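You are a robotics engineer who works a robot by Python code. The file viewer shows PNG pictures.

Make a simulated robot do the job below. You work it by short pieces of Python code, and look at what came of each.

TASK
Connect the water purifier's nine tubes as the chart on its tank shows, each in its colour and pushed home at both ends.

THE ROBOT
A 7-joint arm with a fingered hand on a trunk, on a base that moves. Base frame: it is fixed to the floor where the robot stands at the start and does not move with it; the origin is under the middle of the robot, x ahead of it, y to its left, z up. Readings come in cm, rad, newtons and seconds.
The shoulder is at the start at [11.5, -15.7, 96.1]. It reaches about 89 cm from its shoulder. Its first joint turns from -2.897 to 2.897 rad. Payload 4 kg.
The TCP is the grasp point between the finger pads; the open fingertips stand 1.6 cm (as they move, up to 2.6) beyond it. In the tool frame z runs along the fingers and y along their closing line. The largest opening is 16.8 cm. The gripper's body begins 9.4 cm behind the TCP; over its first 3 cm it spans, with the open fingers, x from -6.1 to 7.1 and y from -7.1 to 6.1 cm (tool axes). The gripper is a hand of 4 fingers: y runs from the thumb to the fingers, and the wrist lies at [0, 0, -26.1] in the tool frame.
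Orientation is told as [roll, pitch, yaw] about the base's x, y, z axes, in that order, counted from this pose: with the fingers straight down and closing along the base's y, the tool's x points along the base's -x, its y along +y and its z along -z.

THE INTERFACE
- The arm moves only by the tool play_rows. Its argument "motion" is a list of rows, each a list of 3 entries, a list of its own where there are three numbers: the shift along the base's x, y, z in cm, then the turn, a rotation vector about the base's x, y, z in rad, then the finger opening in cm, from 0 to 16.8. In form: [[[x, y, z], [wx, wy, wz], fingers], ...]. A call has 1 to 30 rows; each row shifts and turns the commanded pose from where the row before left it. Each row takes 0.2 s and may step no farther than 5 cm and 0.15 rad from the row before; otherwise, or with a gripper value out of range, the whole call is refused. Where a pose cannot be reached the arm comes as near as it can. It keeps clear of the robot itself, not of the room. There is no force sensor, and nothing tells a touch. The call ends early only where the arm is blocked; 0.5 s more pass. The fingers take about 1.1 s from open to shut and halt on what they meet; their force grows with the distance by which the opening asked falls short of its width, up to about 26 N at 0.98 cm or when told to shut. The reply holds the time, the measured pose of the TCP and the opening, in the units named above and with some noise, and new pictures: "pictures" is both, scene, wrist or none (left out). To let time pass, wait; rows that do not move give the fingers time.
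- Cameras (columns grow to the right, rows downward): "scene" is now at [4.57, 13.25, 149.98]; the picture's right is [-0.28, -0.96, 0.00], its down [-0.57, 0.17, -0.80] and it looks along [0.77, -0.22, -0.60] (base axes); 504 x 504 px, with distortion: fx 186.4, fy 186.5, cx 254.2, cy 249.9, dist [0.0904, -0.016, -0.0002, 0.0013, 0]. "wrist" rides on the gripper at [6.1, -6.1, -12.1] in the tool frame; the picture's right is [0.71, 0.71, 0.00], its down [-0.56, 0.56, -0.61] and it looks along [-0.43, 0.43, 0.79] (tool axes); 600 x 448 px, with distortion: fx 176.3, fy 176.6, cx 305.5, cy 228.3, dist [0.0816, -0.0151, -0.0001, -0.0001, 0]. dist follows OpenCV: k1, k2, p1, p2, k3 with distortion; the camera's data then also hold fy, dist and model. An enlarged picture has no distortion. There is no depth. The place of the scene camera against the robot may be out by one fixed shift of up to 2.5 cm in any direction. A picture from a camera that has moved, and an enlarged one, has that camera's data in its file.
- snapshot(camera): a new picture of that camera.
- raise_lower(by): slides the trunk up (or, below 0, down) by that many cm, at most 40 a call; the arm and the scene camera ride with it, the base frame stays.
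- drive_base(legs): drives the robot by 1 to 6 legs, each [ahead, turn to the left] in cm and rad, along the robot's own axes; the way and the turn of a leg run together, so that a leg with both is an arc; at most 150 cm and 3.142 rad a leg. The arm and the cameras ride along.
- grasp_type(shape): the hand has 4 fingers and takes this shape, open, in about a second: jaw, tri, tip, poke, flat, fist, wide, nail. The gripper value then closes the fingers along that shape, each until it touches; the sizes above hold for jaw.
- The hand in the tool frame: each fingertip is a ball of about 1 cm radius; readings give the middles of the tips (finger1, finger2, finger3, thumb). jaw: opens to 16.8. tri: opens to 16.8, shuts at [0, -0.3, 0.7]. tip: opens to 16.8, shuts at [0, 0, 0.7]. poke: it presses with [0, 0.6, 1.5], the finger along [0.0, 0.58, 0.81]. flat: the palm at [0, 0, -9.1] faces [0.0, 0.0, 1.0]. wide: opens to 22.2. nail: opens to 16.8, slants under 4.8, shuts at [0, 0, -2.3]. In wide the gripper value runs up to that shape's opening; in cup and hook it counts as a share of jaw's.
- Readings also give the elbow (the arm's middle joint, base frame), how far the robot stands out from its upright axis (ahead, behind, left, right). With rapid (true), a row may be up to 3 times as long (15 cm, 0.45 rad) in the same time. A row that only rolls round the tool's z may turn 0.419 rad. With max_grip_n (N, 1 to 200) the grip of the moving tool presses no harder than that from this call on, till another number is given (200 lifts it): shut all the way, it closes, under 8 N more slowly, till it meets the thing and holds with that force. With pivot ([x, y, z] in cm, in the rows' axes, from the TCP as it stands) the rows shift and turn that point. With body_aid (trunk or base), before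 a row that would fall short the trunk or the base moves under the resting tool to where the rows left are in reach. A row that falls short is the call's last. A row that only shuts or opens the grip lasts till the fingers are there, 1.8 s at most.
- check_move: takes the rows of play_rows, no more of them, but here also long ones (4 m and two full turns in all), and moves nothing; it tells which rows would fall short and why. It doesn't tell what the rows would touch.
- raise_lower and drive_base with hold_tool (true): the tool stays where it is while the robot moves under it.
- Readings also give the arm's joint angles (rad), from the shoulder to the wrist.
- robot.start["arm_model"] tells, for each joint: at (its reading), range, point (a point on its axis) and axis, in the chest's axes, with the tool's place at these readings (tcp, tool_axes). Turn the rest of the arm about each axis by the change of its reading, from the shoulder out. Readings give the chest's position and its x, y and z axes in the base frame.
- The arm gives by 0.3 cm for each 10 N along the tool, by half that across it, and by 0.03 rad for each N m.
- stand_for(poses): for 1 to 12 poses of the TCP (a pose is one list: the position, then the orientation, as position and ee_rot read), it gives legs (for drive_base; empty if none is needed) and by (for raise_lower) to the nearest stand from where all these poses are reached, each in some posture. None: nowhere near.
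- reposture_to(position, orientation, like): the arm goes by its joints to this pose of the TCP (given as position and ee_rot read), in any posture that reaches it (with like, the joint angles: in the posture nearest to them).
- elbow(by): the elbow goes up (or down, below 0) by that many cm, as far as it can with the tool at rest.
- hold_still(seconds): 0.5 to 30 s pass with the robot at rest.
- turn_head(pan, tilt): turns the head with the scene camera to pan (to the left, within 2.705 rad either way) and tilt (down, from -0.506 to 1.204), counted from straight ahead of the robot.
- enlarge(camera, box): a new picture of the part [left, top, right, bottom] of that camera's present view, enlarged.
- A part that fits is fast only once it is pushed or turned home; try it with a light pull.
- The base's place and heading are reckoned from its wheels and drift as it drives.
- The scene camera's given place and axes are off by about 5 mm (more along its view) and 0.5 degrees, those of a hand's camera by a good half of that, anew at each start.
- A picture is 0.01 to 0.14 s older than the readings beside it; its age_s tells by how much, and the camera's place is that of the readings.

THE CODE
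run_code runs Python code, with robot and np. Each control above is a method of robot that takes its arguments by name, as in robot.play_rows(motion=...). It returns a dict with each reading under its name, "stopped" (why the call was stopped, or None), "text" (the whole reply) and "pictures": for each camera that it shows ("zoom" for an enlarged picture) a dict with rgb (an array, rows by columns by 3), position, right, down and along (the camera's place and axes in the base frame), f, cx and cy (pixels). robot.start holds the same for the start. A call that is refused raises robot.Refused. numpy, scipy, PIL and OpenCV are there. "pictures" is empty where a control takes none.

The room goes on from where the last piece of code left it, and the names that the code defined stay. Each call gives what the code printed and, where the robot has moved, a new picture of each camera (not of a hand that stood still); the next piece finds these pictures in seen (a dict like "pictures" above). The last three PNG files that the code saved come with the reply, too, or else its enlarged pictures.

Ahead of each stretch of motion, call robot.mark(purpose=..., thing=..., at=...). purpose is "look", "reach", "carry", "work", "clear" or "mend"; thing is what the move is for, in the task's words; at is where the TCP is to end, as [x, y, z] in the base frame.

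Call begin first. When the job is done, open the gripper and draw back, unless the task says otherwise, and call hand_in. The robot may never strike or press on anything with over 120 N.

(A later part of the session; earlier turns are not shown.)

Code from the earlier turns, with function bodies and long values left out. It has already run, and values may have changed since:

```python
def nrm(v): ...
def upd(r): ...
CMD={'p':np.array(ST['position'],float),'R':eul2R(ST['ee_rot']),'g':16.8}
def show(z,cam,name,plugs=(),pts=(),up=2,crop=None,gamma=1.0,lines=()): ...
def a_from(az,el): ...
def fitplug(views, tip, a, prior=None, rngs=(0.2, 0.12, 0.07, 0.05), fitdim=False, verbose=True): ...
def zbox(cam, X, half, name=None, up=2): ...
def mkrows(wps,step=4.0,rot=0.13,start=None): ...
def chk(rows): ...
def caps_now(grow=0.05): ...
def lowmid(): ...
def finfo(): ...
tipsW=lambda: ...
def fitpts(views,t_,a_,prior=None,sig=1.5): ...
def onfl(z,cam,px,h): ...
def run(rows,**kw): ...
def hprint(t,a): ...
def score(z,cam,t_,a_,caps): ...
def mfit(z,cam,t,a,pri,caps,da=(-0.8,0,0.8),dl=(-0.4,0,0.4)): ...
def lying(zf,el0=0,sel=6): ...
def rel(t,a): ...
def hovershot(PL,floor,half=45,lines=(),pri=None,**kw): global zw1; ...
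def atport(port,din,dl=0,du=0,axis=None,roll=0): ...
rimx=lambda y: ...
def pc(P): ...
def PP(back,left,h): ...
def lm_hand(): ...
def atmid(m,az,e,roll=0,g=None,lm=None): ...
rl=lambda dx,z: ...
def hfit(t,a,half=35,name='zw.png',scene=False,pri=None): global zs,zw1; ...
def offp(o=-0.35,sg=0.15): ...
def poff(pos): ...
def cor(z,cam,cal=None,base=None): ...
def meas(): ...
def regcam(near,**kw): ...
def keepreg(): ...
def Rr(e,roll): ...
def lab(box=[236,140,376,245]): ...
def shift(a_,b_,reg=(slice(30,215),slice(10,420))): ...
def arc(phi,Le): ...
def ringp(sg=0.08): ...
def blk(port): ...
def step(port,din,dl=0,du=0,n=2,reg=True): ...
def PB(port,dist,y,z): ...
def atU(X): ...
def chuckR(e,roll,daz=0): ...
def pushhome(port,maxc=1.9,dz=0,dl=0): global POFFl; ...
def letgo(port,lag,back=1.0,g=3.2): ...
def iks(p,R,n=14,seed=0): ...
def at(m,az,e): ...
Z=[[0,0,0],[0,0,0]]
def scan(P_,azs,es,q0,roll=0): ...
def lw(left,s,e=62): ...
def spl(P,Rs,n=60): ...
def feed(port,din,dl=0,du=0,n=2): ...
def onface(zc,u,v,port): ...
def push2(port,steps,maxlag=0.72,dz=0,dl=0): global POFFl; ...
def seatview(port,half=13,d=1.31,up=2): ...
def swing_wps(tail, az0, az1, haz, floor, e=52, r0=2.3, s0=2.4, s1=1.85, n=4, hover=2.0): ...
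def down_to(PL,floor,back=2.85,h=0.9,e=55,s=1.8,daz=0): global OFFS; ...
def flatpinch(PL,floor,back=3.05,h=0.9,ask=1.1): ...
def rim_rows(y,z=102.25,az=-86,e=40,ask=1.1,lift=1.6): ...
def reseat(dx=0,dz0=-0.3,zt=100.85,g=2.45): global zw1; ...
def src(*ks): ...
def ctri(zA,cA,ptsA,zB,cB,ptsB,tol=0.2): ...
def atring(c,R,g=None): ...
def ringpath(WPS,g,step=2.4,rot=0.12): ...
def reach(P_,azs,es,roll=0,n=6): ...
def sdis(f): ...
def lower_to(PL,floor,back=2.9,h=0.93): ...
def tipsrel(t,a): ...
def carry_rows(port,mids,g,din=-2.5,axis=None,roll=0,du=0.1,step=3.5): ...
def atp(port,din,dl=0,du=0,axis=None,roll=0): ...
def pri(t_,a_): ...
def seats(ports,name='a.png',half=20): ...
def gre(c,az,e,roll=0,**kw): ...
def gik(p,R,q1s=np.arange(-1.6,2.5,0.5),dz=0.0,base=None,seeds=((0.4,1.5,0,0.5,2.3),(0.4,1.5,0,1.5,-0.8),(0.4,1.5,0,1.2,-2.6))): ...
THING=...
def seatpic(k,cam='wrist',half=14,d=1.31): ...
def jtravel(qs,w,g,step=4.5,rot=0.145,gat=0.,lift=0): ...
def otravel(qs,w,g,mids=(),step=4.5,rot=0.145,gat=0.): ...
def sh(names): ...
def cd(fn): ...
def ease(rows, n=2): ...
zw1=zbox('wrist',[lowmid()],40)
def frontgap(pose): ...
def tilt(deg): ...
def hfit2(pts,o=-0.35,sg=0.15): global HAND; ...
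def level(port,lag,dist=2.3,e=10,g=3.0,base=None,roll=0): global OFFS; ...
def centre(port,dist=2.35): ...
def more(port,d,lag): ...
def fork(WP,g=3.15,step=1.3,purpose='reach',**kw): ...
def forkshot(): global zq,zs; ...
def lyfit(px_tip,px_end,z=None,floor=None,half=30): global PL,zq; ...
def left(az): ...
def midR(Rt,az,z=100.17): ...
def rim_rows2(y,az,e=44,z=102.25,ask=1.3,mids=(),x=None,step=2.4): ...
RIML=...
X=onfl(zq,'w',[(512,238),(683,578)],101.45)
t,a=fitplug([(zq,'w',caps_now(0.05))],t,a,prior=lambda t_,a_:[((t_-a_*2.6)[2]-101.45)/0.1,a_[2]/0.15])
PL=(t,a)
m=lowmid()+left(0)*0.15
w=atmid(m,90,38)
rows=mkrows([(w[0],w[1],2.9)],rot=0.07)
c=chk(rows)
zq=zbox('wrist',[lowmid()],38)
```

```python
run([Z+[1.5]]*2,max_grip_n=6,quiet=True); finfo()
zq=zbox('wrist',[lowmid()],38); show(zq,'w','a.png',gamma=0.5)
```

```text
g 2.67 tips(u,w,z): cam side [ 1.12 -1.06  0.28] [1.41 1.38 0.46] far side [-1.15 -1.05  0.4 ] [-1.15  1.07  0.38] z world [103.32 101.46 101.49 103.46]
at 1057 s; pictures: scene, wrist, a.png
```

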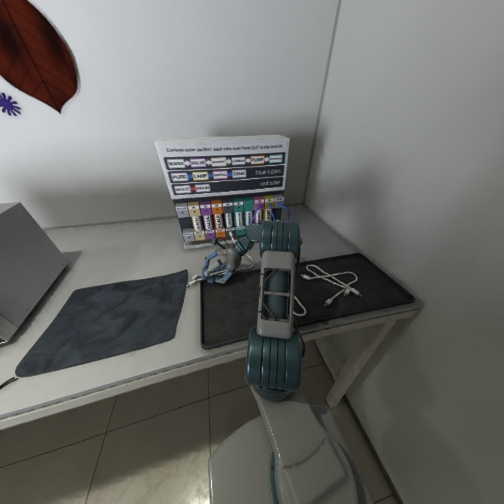

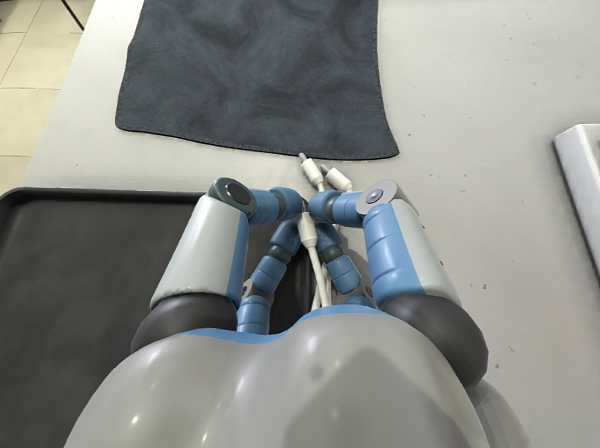

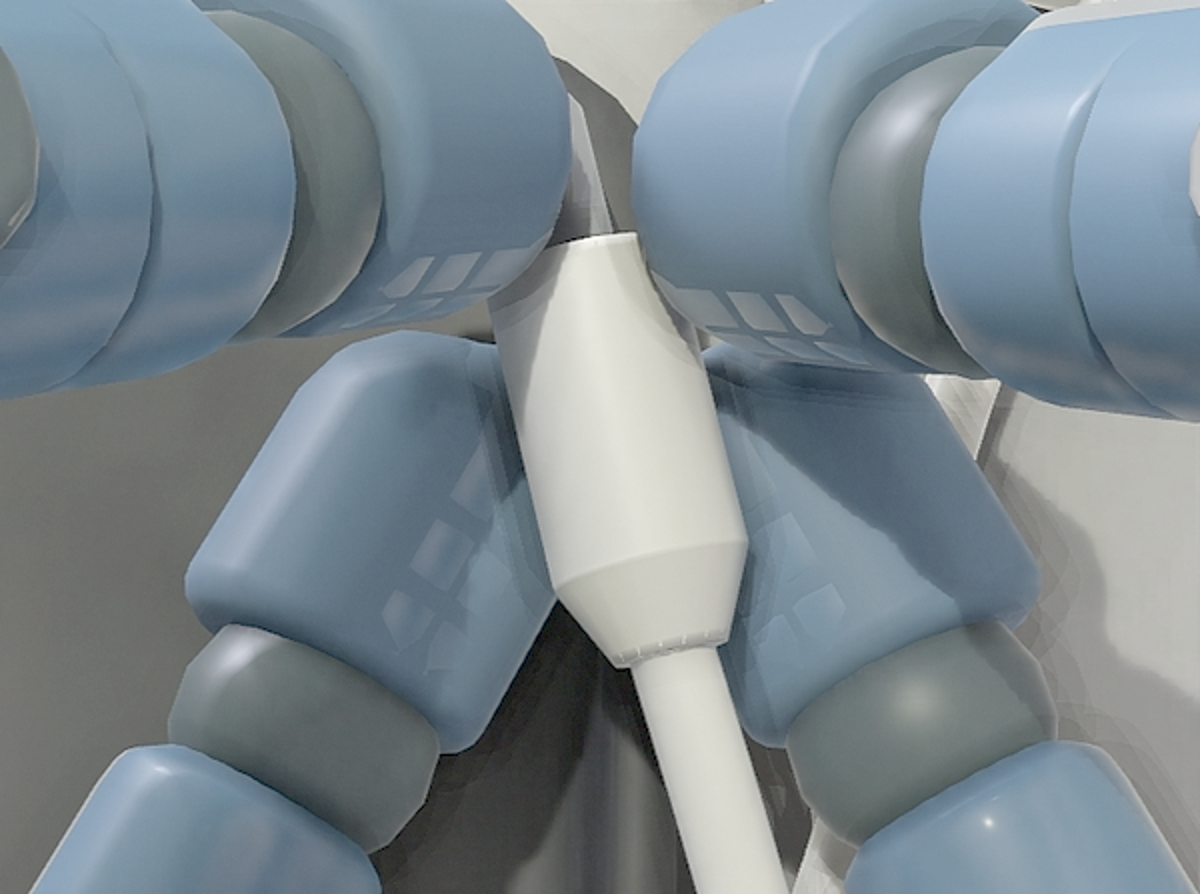

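```python
pts=[('front',(590,236)),('front',(630,233)),('end',(668,638)),('end',(615,660)),('end',(728,637)),('side',(497,330)),('side',(548,570)),('side',(704,350)),('side',(742,520)),('rear',(650,548)),('cone',(585,628)),('cone',(738,590))]
t,a=fitpts([(zq,'w',pts)],PL[0]+[0.2,0,0.6],nrm(PL[1]+[0.1,0,0]),prior=lambda t_,a_:[(np.linalg.norm(np.cross(tipsW()[1:3]-t_,a_),axis=1).mean()-1.55)/0.1]); hprint(t,a); tipsrel(t,a)
show(zq,'w','a.png',[(t,a)],gamma=0.5)
```

```text
fit [ 74.64  17.08 102.61] [102.1   0.8] res [-0.8  0.2 -2.   1.8 -0.7 -0.2 -0.1 -0.2  1.2  0.7 -0.8  0.3 -0.3] sd [0.01 0.01 0.05] [0.28 0.96]
back 2.43 left 0.06 up -1.10 tip uwz [1.21 0.48 1.55] theta 38.9 lat 12.2
tips back,left,up [[1.35, -1.28, 0.72], [2.65, -0.98, -1.12], [2.21, 1.09, -1.09], [0.51, 1.03, 0.85]] dist [1.47 1.49 1.55 1.33]
at 1057 s; pictures: a.png
```

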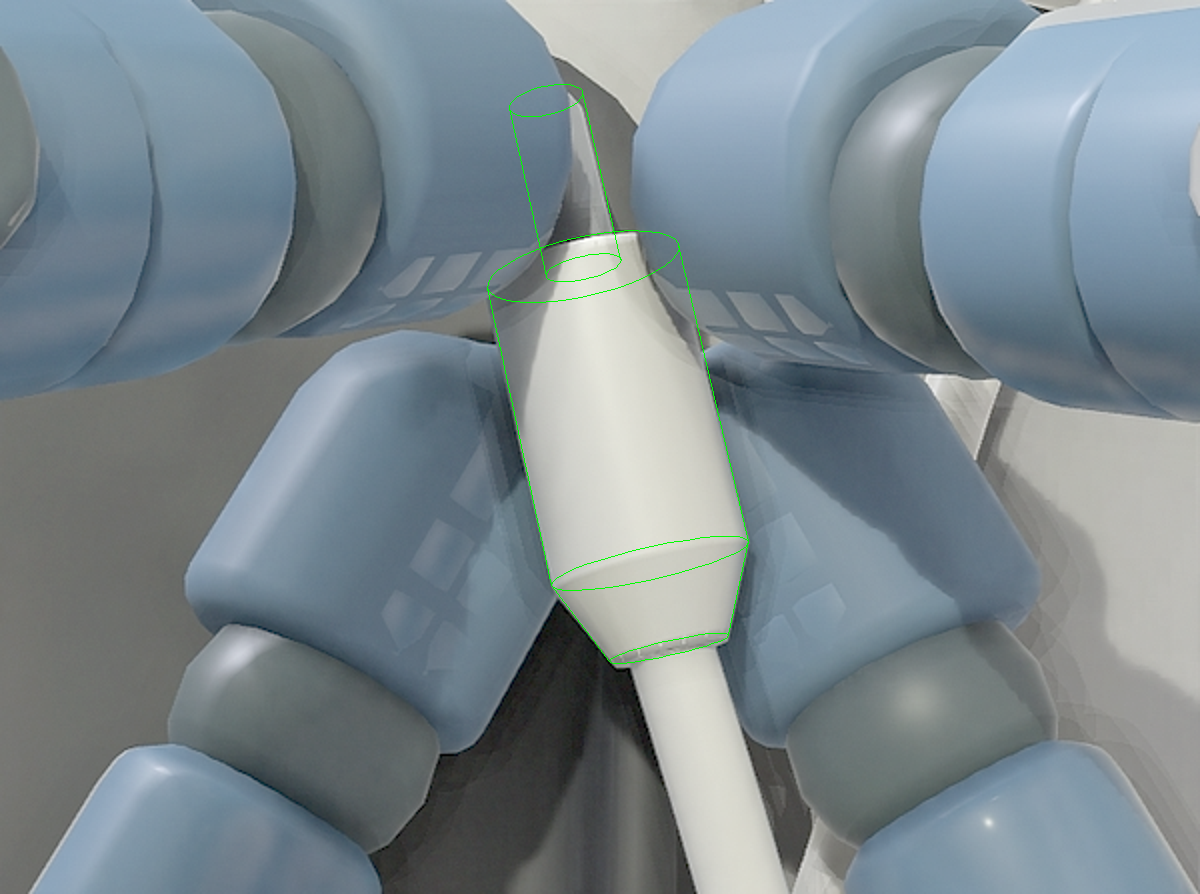

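```python
robot.mark(purpose='mend',thing=THING,at=(CMD['p']+[0,-0.9,0.1]).tolist())
run([Z+[2.2],Z+[2.85],Z+[2.85]],max_grip_n=8,quiet=True); upd(robot.hold_still(seconds=0.5)); finfo()
def ridgefit(t,a,half=34,z=101.45):
    global zq,PL
    zq=zbox('wrist',[lowmid()],half)
    t,a=mfit(zq,'w',t,a,lambda t_,a_:[((t_-a_*2.6)[2]-z)/0.12,a_[2]/0.12],caps_now(0.05),da=(-0.5,0,0.5),dl=(-0.2,0,0.2)); PL=(t,a); tipsrel(t,a); show(zq,'w','a.png',[PL],gamma=0.5); return t,a
t,a=ridgefit(PL[0]+[0.1,-0.2,-0.2],nrm(PL[1]*[1,1,0]))
```

```text
g 2.93 tips(u,w,z): cam side [ 1.11 -1.12  0.36] [1.51 1.41 0.34] far side [-1.15 -1.05  0.4 ] [-1.15  1.2   0.37] z world [103.27 101.47 101.51 103.62]
fit tip [ 74.57  17.   102.76] az,el [102.7   4.1] n [51] med 0.57 sd [0.   0.01 0.03] [0.1 0.5] {}
score 45.6
tips back,left,up [[1.22, -1.42, 0.6], [2.66, -1.03, -1.1], [2.17, 1.17, -1.09], [0.4, 1.0, 0.9]] dist [1.54 1.5  1.6  1.34]
at 1059 s; pictures: scene, wrist, a.png
```

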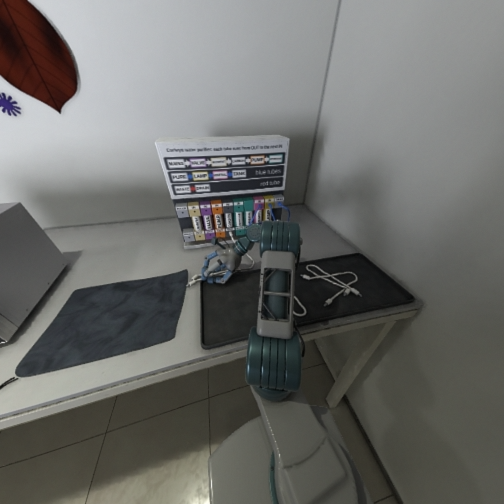

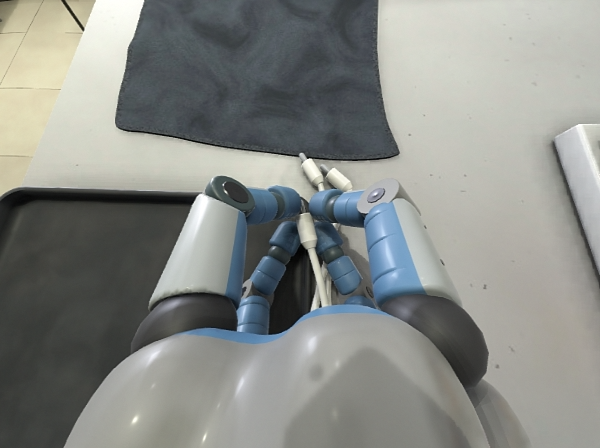

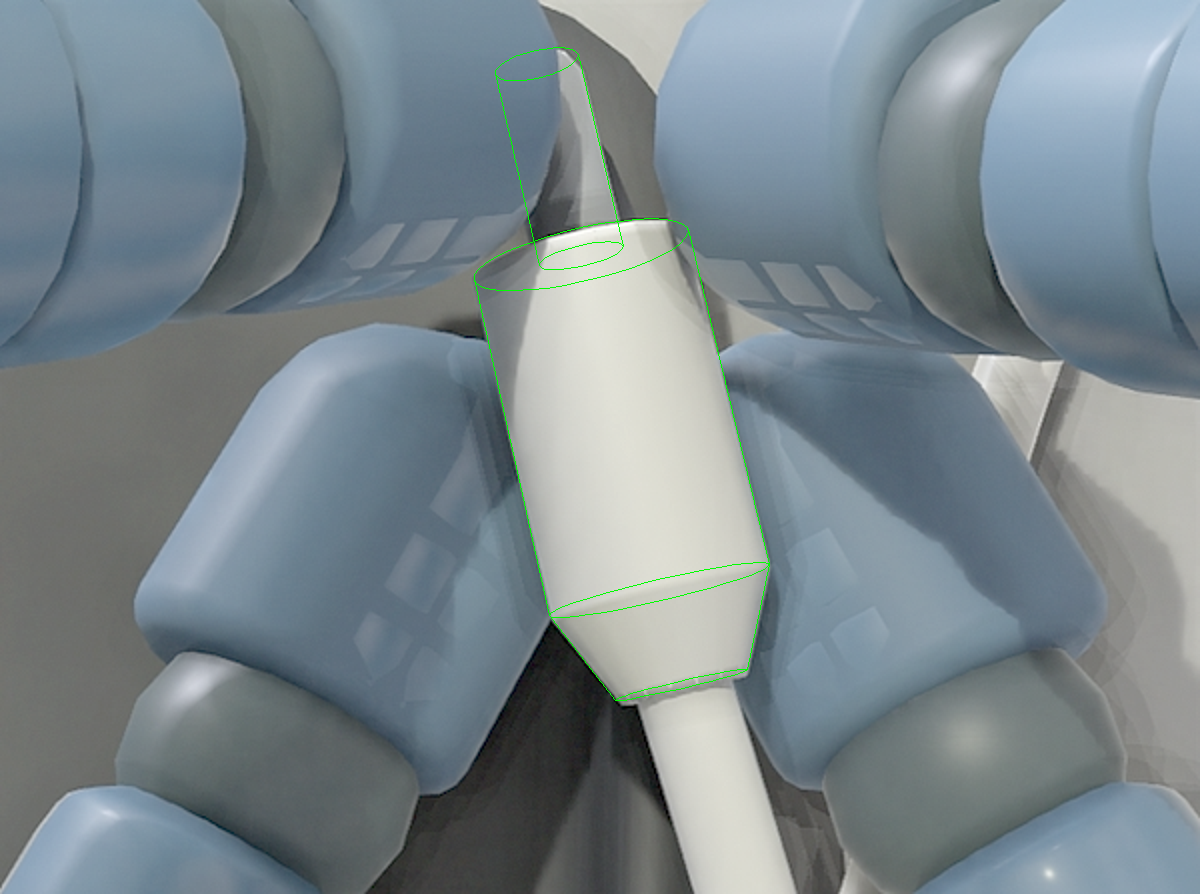

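```python
run([[[-0.08,0,0.08],[0,0,0],3.35],[[-0.1,0,0.1],[0,0,0],3.35],Z+[3.35]],max_grip_n=3,quiet=True); upd(robot.hold_still(seconds=0.5)); finfo()
t,a=ridgefit(np.array([74.3,17.3,101.7]),a_from(np.radians(108),0.05))
```

```text
g 3.36 tips(u,w,z): cam side [ 1.27 -1.27  0.38] [1.57 1.54 0.39] far side [-1.38 -1.46  0.45] [-1.31  1.32  0.4 ] z world [103.47 101.34 101.45 103.72]
fit tip [ 74.41  16.8  102.86] az,el [107.3  13.1] n [63] med 0.65 sd [0.01 0.01 0.04] [0.13 0.53] {}
score 51.6
tips back,left,up [[0.74, -1.71, 0.8], [2.74, -1.4, -0.92], [1.89, 1.25, -1.01], [-0.33, 0.91, 0.81]] dist [1.89 1.67 1.61 1.22]
at 1060 s; pictures: scene, wrist, a.png
```

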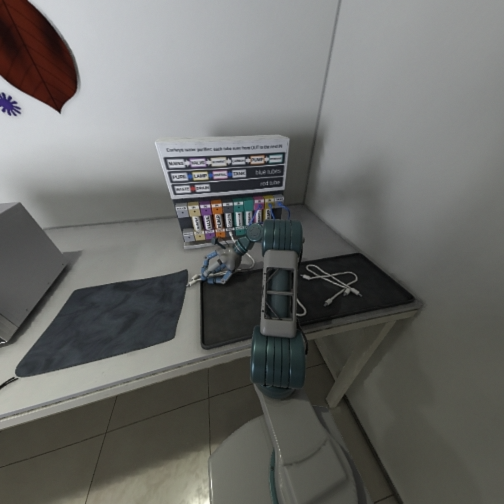

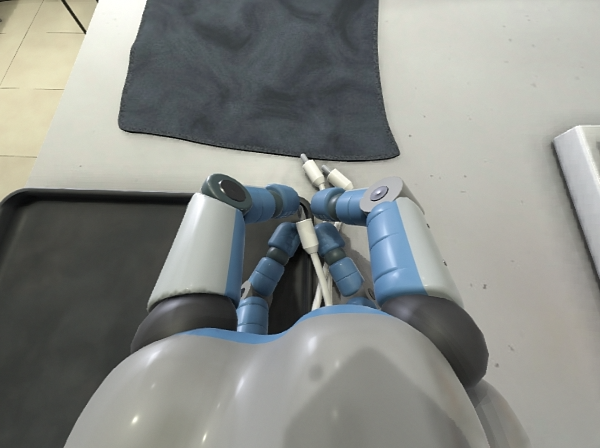

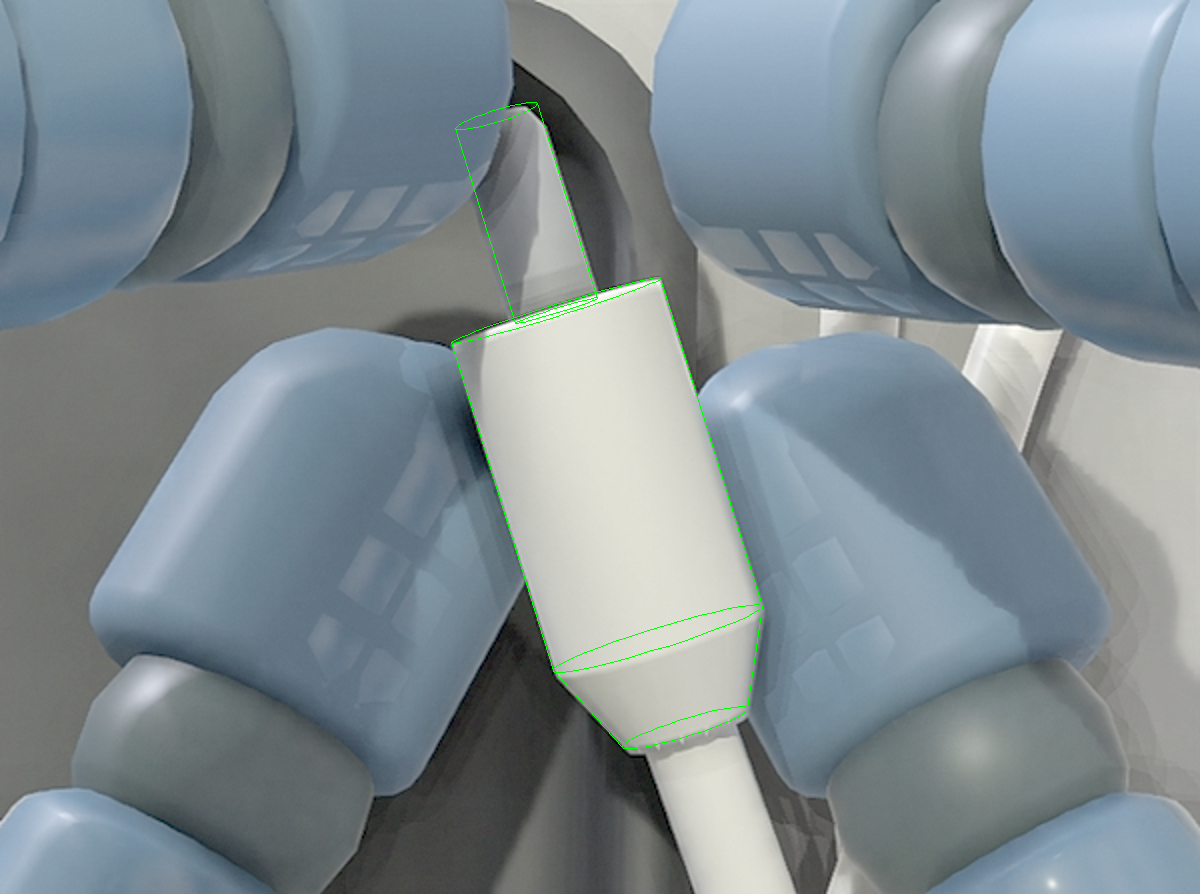

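```python
run([[[0,-0.1,-0.35],[0,0,0],3.35],[[0,-0.1,-0.25],[0,0,0],3.35]],max_grip_n=3,quiet=True); finfo()
t,a=ridgefit(t+[0,-0.2,-0.7],a,z=101.6)
```

```text
g 3.36 tips(u,w,z): cam side [ 1.27 -1.27  0.38] [1.57 1.54 0.39] far side [-1.33 -1.3   0.32] [-1.31  1.32  0.4 ] z world [102.92 100.91 100.9  103.17]
fit tip [ 74.36  16.66 102.18] az,el [108.6  10.8] n [54] med 0.56 sd [0.01 0.02 0.06] [0.18 0.73] {}
score 47.5
tips back,left,up [[0.83, -1.69, 0.87], [2.75, -1.17, -0.81], [1.85, 1.29, -0.99], [-0.29, 0.91, 0.91]] dist [1.9  1.42 1.63 1.29]
at 1062 s; pictures: scene, wrist, a.png
```

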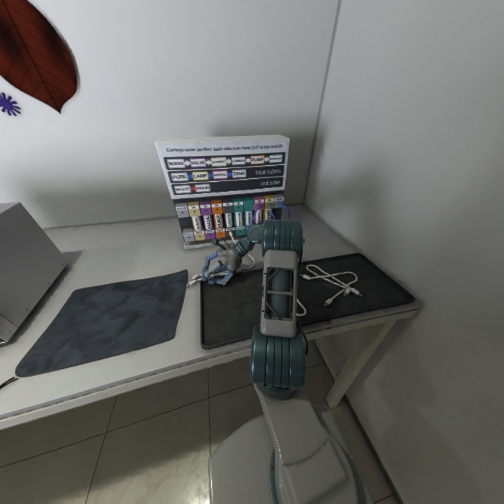

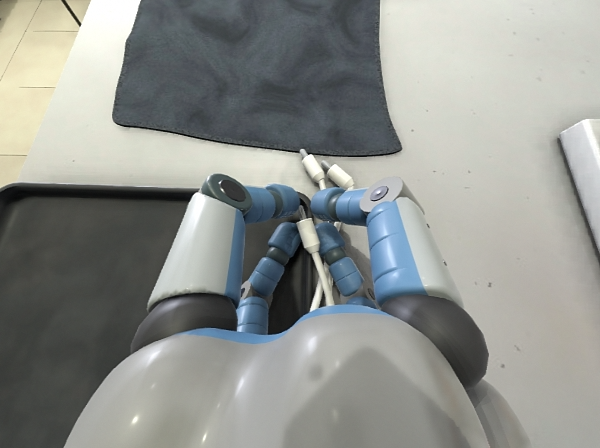

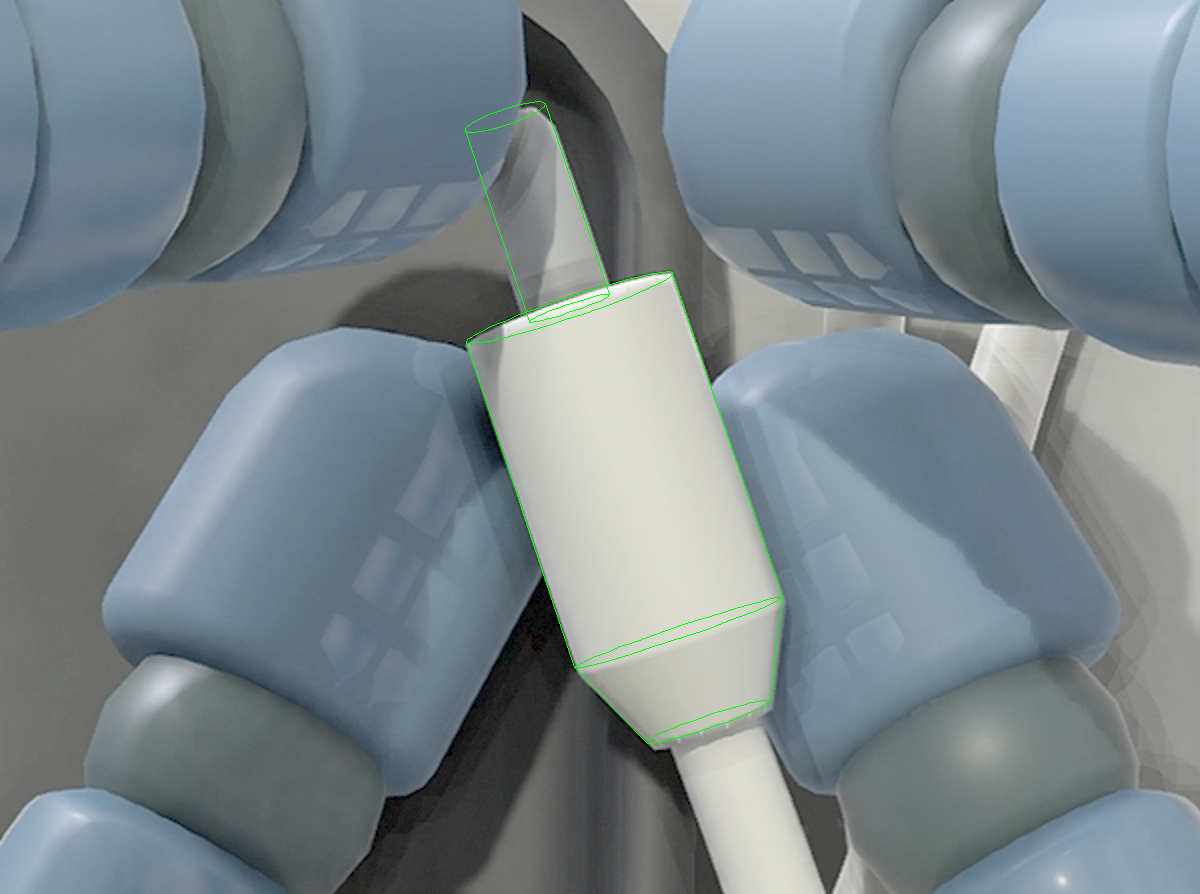

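```python
run([[[-0.1,0,-0.08],[0,0,0],3.8],Z+[3.8]],max_grip_n=3,quiet=True); finfo()
t,a=ridgefit(t+[0,0,-0.4],nrm(a*[1,1,0.3]),z=101.45)
```

```text
g 3.74 tips(u,w,z): cam side [ 1.46 -1.57  0.27] [1.65 1.71 0.39] far side [-1.41 -1.48  0.33] [-1.37  1.53  0.4 ] z world [103.14 100.85 100.85 103.24]
fit tip [ 74.34  16.45 102.08] az,el [110.    8.5] n [60] med 0.47 sd [0.01 0.02 0.04] [0.18 0.51] {}
score 54.1
tips back,left,up [[0.89, -2.0, 1.21], [2.79, -1.31, -0.82], [1.7, 1.49, -0.98], [-0.45, 1.0, 1.11]] dist [2.34 1.54 1.78 1.49]
at 1062 s; pictures: scene, wrist, a.png
```

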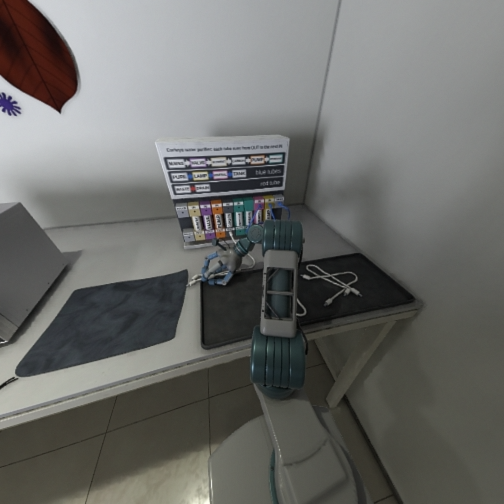

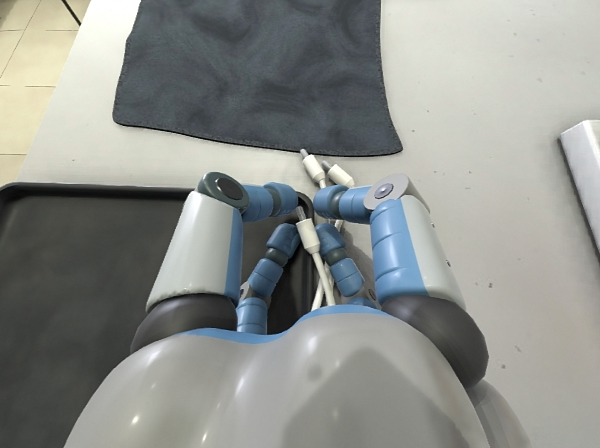

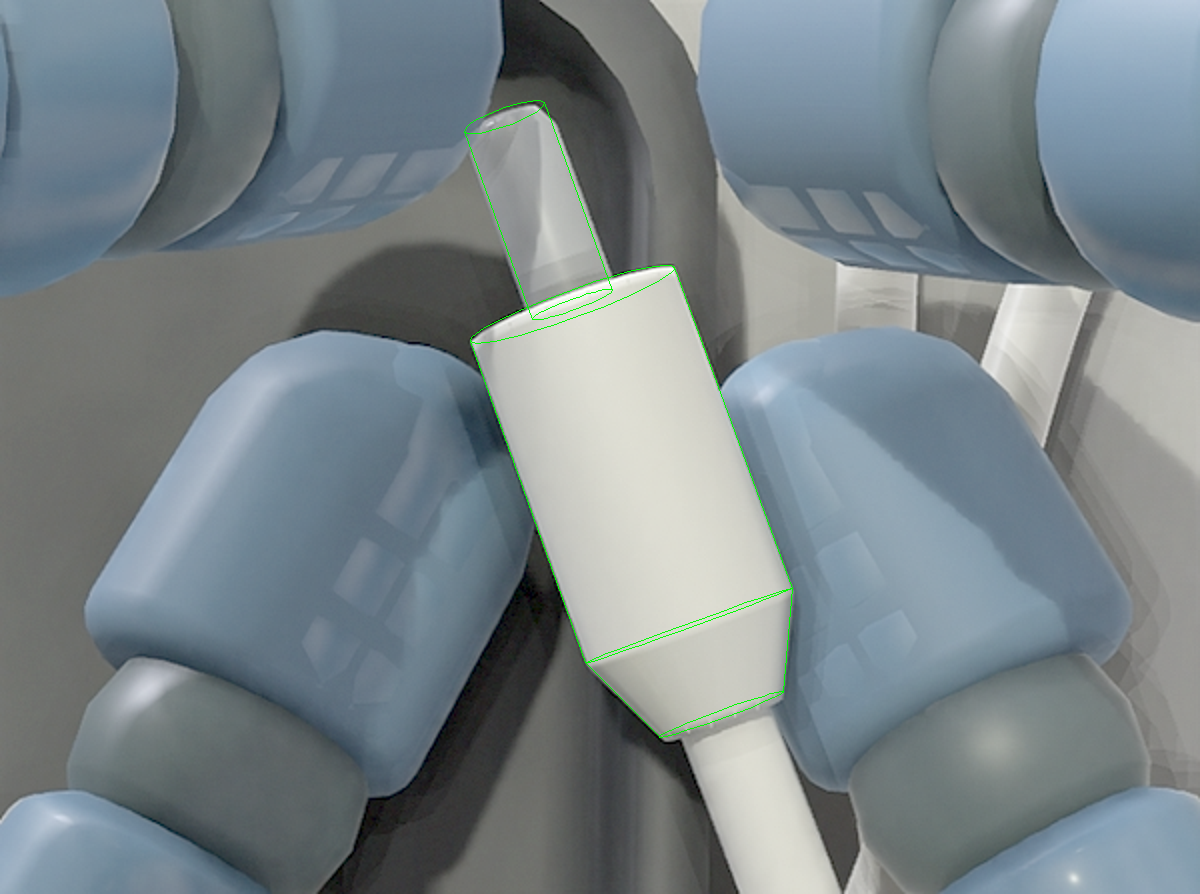

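```python
run([[[0.06,-0.45,-0.03],[0,0,0],3.8]]*3,max_grip_n=3,quiet=True); finfo()
t,a=ridgefit(t+[0,-0.3,-0.2],nrm(a*[1,1,0.5]),z=101.5)
```

```text
g 3.81 tips(u,w,z): cam side [ 1.46 -1.57  0.27] [1.65 1.71 0.39] far side [-1.41 -1.48  0.33] [-1.58  1.58  0.39] z world [103.15 100.87 100.72 103.26]
fit tip [ 73.79  15.96 102.06] az,el [112.4   7.3] n [34] med 0.45 sd [0.01 0.02 0.1 ] [0.31 2.02] {}
score 28.3
tips back,left,up [[1.83, -2.2, 1.35], [3.66, -1.44, -0.72], [2.56, 1.4, -1.01], [0.36, 0.74, 1.27]] dist [2.58 1.61 1.73 1.47]
at 1064 s; pictures: scene, wrist, a.png
```

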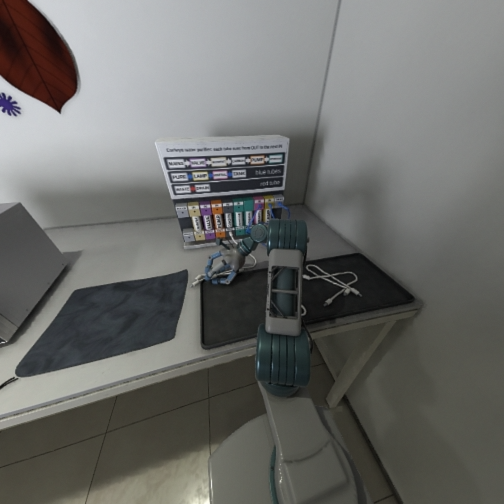

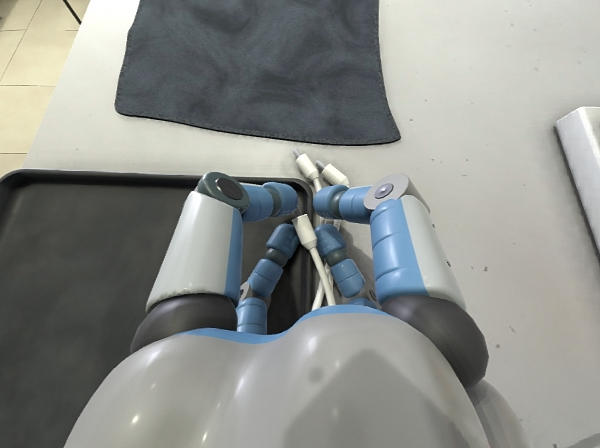

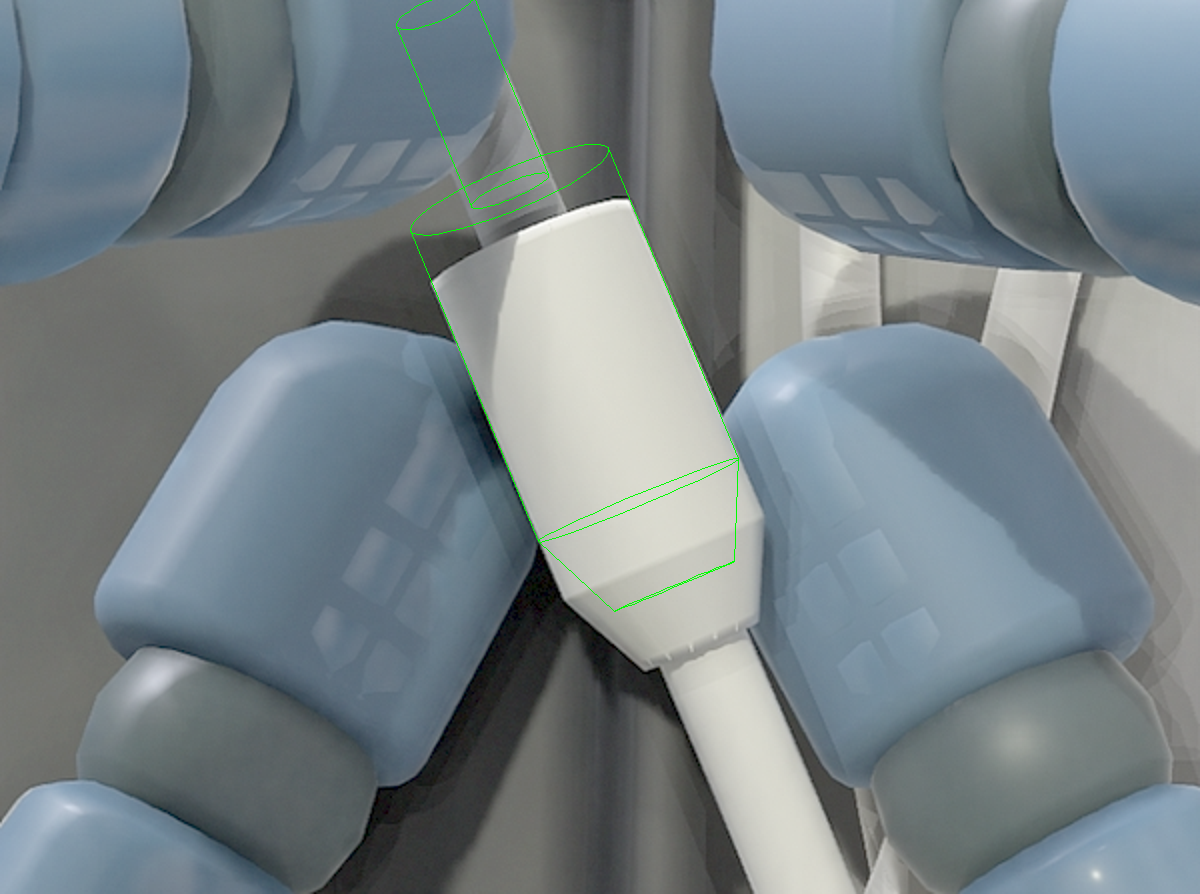

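```python
t=t-a*0.42
run([[[-0.08,0,0.1],[0,0,0],4.35],Z+[4.35],[[0.1,-0.4,0.12],[0,0,0],4.35],[[0.1,-0.4,0.05],[0,0,0],4.35]],max_grip_n=3,quiet=True); finfo()
t,a=ridgefit(t+[0,-0.2,-0.3],nrm(a*[1,1,0.3]),z=101.45)
```

```text
g 4.38 tips(u,w,z): cam side [ 2.26 -2.11  0.66] [2.19 2.21 0.67] far side [-2.18 -2.13  0.56] [-2.23  2.11  0.57] z world [103.95 100.51 100.48 103.9 ]
fit tip [ 74.18  15.21 101.77] az,el [120.1   4. ] n [30] med 0.94 sd [0.01 0.02 0.1 ] [0.31 1.33] {}
score 19.3
tips back,left,up [[1.54, -2.35, 2.31], [4.22, -0.93, -0.95], [2.1, 2.74, -1.13], [-0.6, 1.4, 2.11]] dist [3.29 1.33 2.96 2.53]
at 1065 s; pictures: scene, wrist, a.png
```

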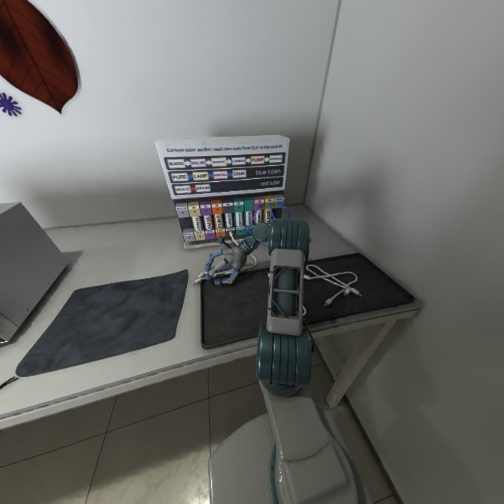

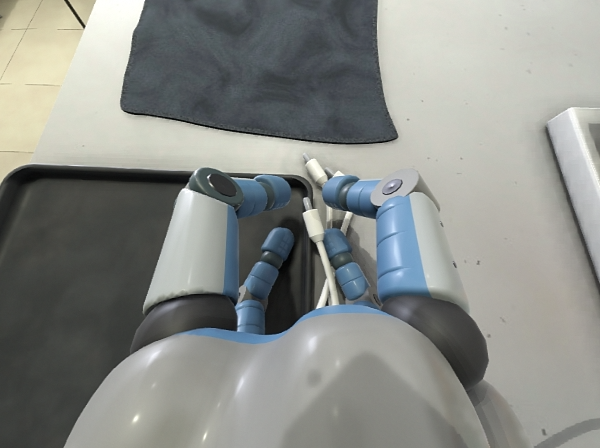

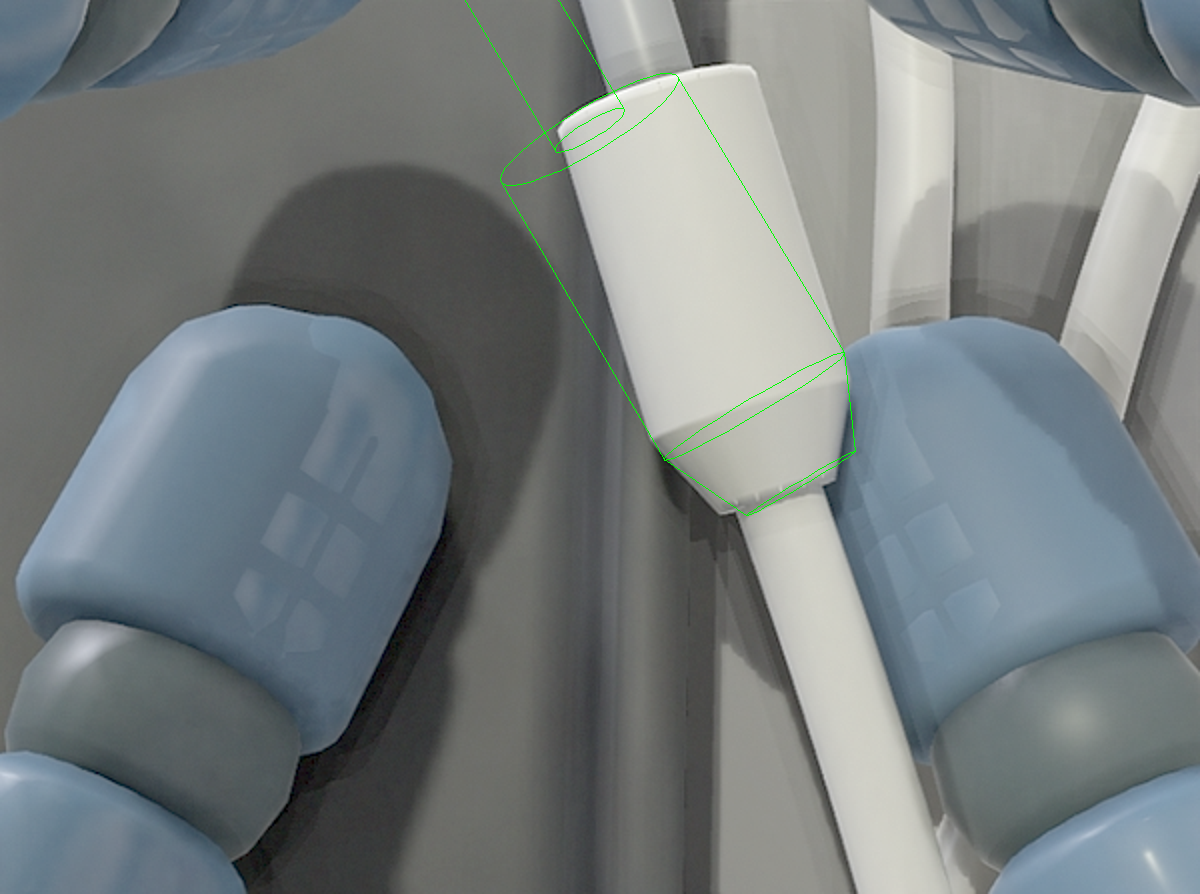

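```python
X=onfl(zq,'w',[(657,97),(777,497)],101.45); a=nrm(X[0]-X[1]); t=X[0]+a*1.31
zq=zbox('wrist',[t-a*2.5],36)
t,a=fitplug([(zq,'w',caps_now(0.05))],t,a,prior=lambda t_,a_:[((t_-a_*1.8)[2]-101.45)/0.1,a_[2]/0.15]); PL=(t,a); tipsrel(t,a); show(zq,'w','a.png',[PL],gamma=0.5,lines=RIML)
print(tipsW().round(2), meas()[0]-CMD['p'], t-a*2.4, t-a*4.11)
```

```text
fit tip [ 74.92  15.52 101.88] az,el [106.3   6.1] n [78] med 0.28 sd [0.01 0.01 0.03] [0.13 0.43] {}
tips back,left,up [[0.96, -1.89, 2.2], [4.02, -1.1, -0.93], [2.84, 2.98, -1.09], [-0.22, 2.26, 2.02]] dist [2.9  1.44 3.17 3.03]
[[ 77.06  14.91 103.96]
 [ 77.07  12.09 100.53]
 [ 72.83  12.09 100.49]
 [ 72.75  14.89 103.91]] [-0.7   0.55  0.7 ] [ 75.59  13.23 101.62] [ 76.07  11.6  101.44]
at 1065 s; pictures: a.png
```

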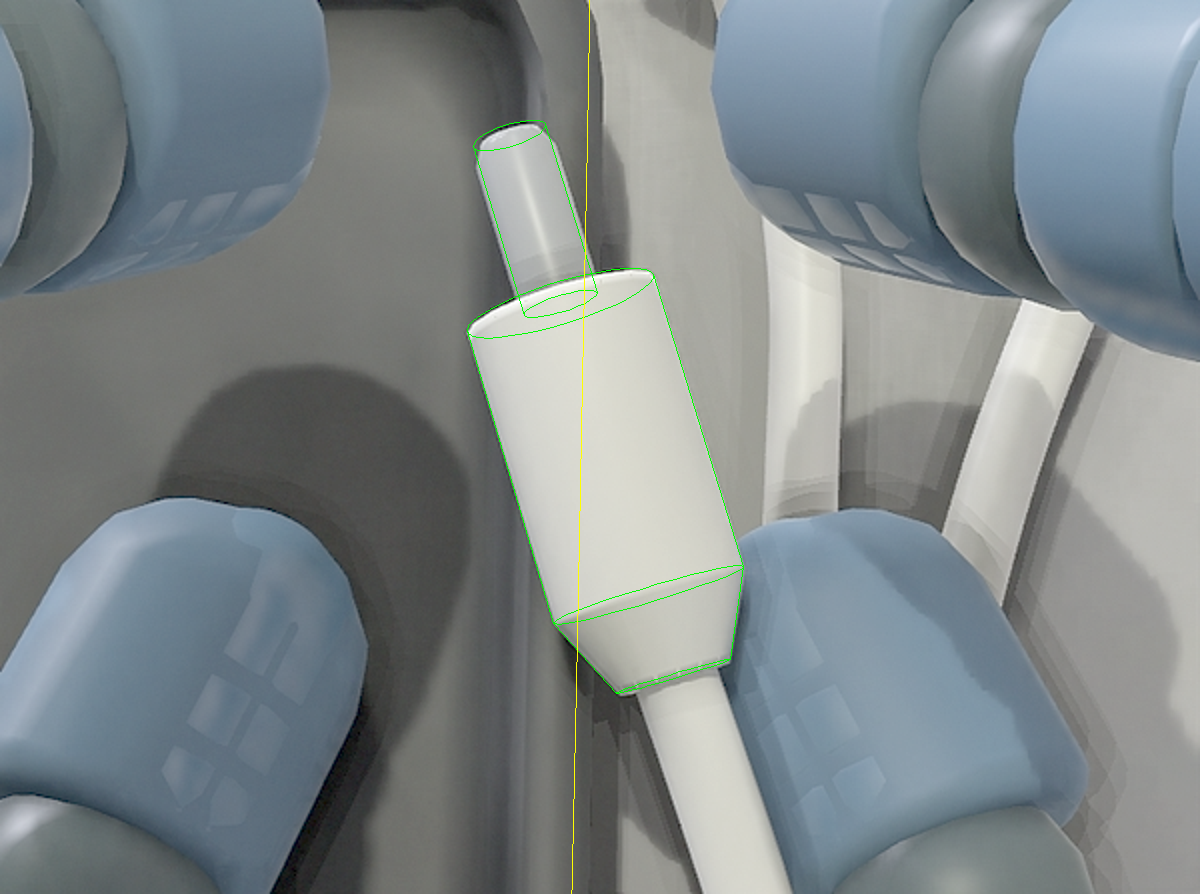

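```python
run([[[0.1,-0.15,0.28],[0,0,0],3.7],[[0.1,-0.15,0.2],[0,0,0],3.1],Z+[3.1]],max_grip_n=8,quiet=True); finfo()
t,a=ridgefit(t+[0.1,0,-0.1],a_from(np.radians(98),0.03),z=101.45); print(tipsW().round(2), meas()[0]-CMD['p'], t-a*2.4)
```

```text
g 3.58 tips(u,w,z): cam side [ 1.51 -1.51  0.35] [1.82 1.79 0.54] far side [-1.58 -1.66  0.38] [-1.53  1.44  0.5 ] z world [103.63 101.19 101.18 103.78]
fit tip [ 74.35  15.6  102.11] az,el [105.5   7.7] n [40] med 0.34 sd [0.01 0.02 0.07] [0.21 1.18] {}
score 36.5
tips back,left,up [[2.03, -1.77, 1.88], [4.19, -1.39, -0.29], [3.24, 1.57, -0.42], [0.8, 1.3, 1.87]] dist [2.58 1.42 1.62 2.28]
[[ 76.67  13.89 103.7 ]
 [ 76.79  12.01 101.26]
 [ 73.69  12.15 101.25]
 [ 73.38  14.25 103.86]] [-0.69  0.53  0.37] [ 74.99  13.31 101.79]
at 1067 s; pictures: scene, wrist, a.png
```

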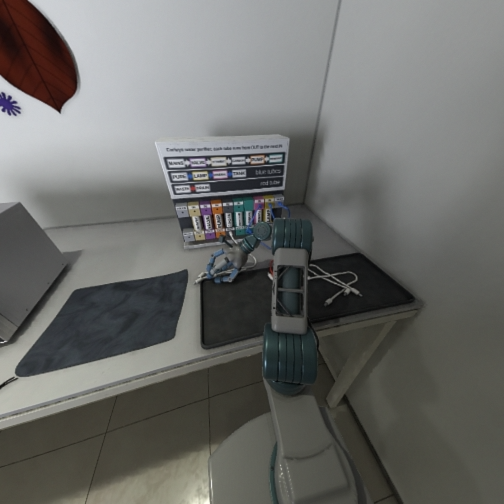

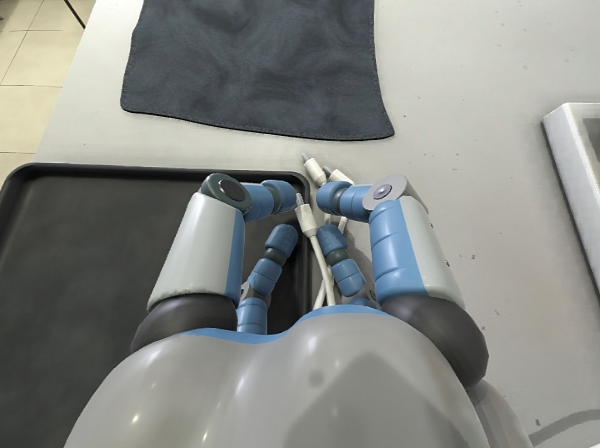

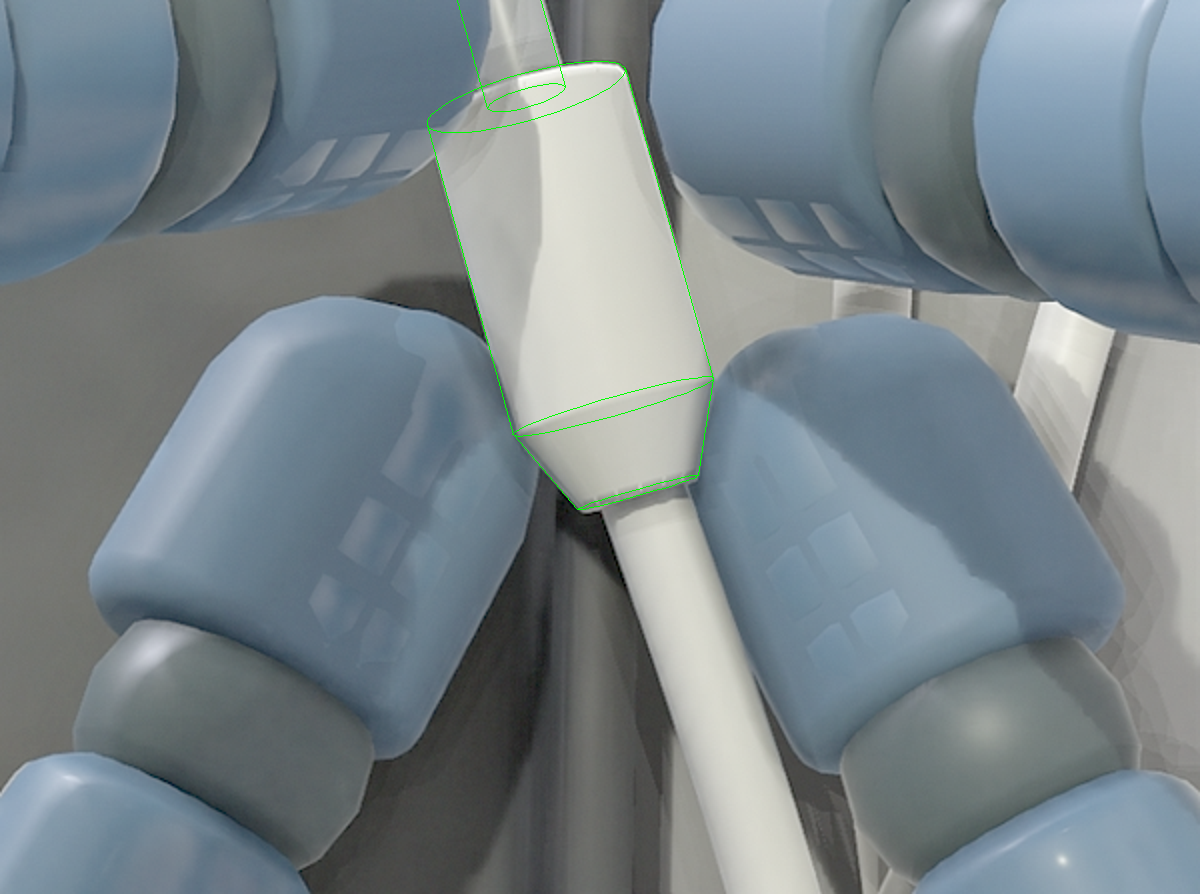

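```python
run([[[-0.08,0.1,-0.12],[0,0,0],2.2],Z+[2.2]],max_grip_n=6,quiet=True); finfo()
zq=zbox('wrist',[lowmid()+[0,1,1]],36); show(zq,'w','a.png',gamma=0.5)
```

```text
g 2.11 tips(u,w,z): cam side [ 1.43 -1.37  0.58] [1.48 1.36 0.71] far side [-1.48 -1.52  0.74] [-1.47  1.44  0.75] z world [103.33 100.95 100.97 103.31]
at 1068 s; pictures: scene, wrist, a.png
```

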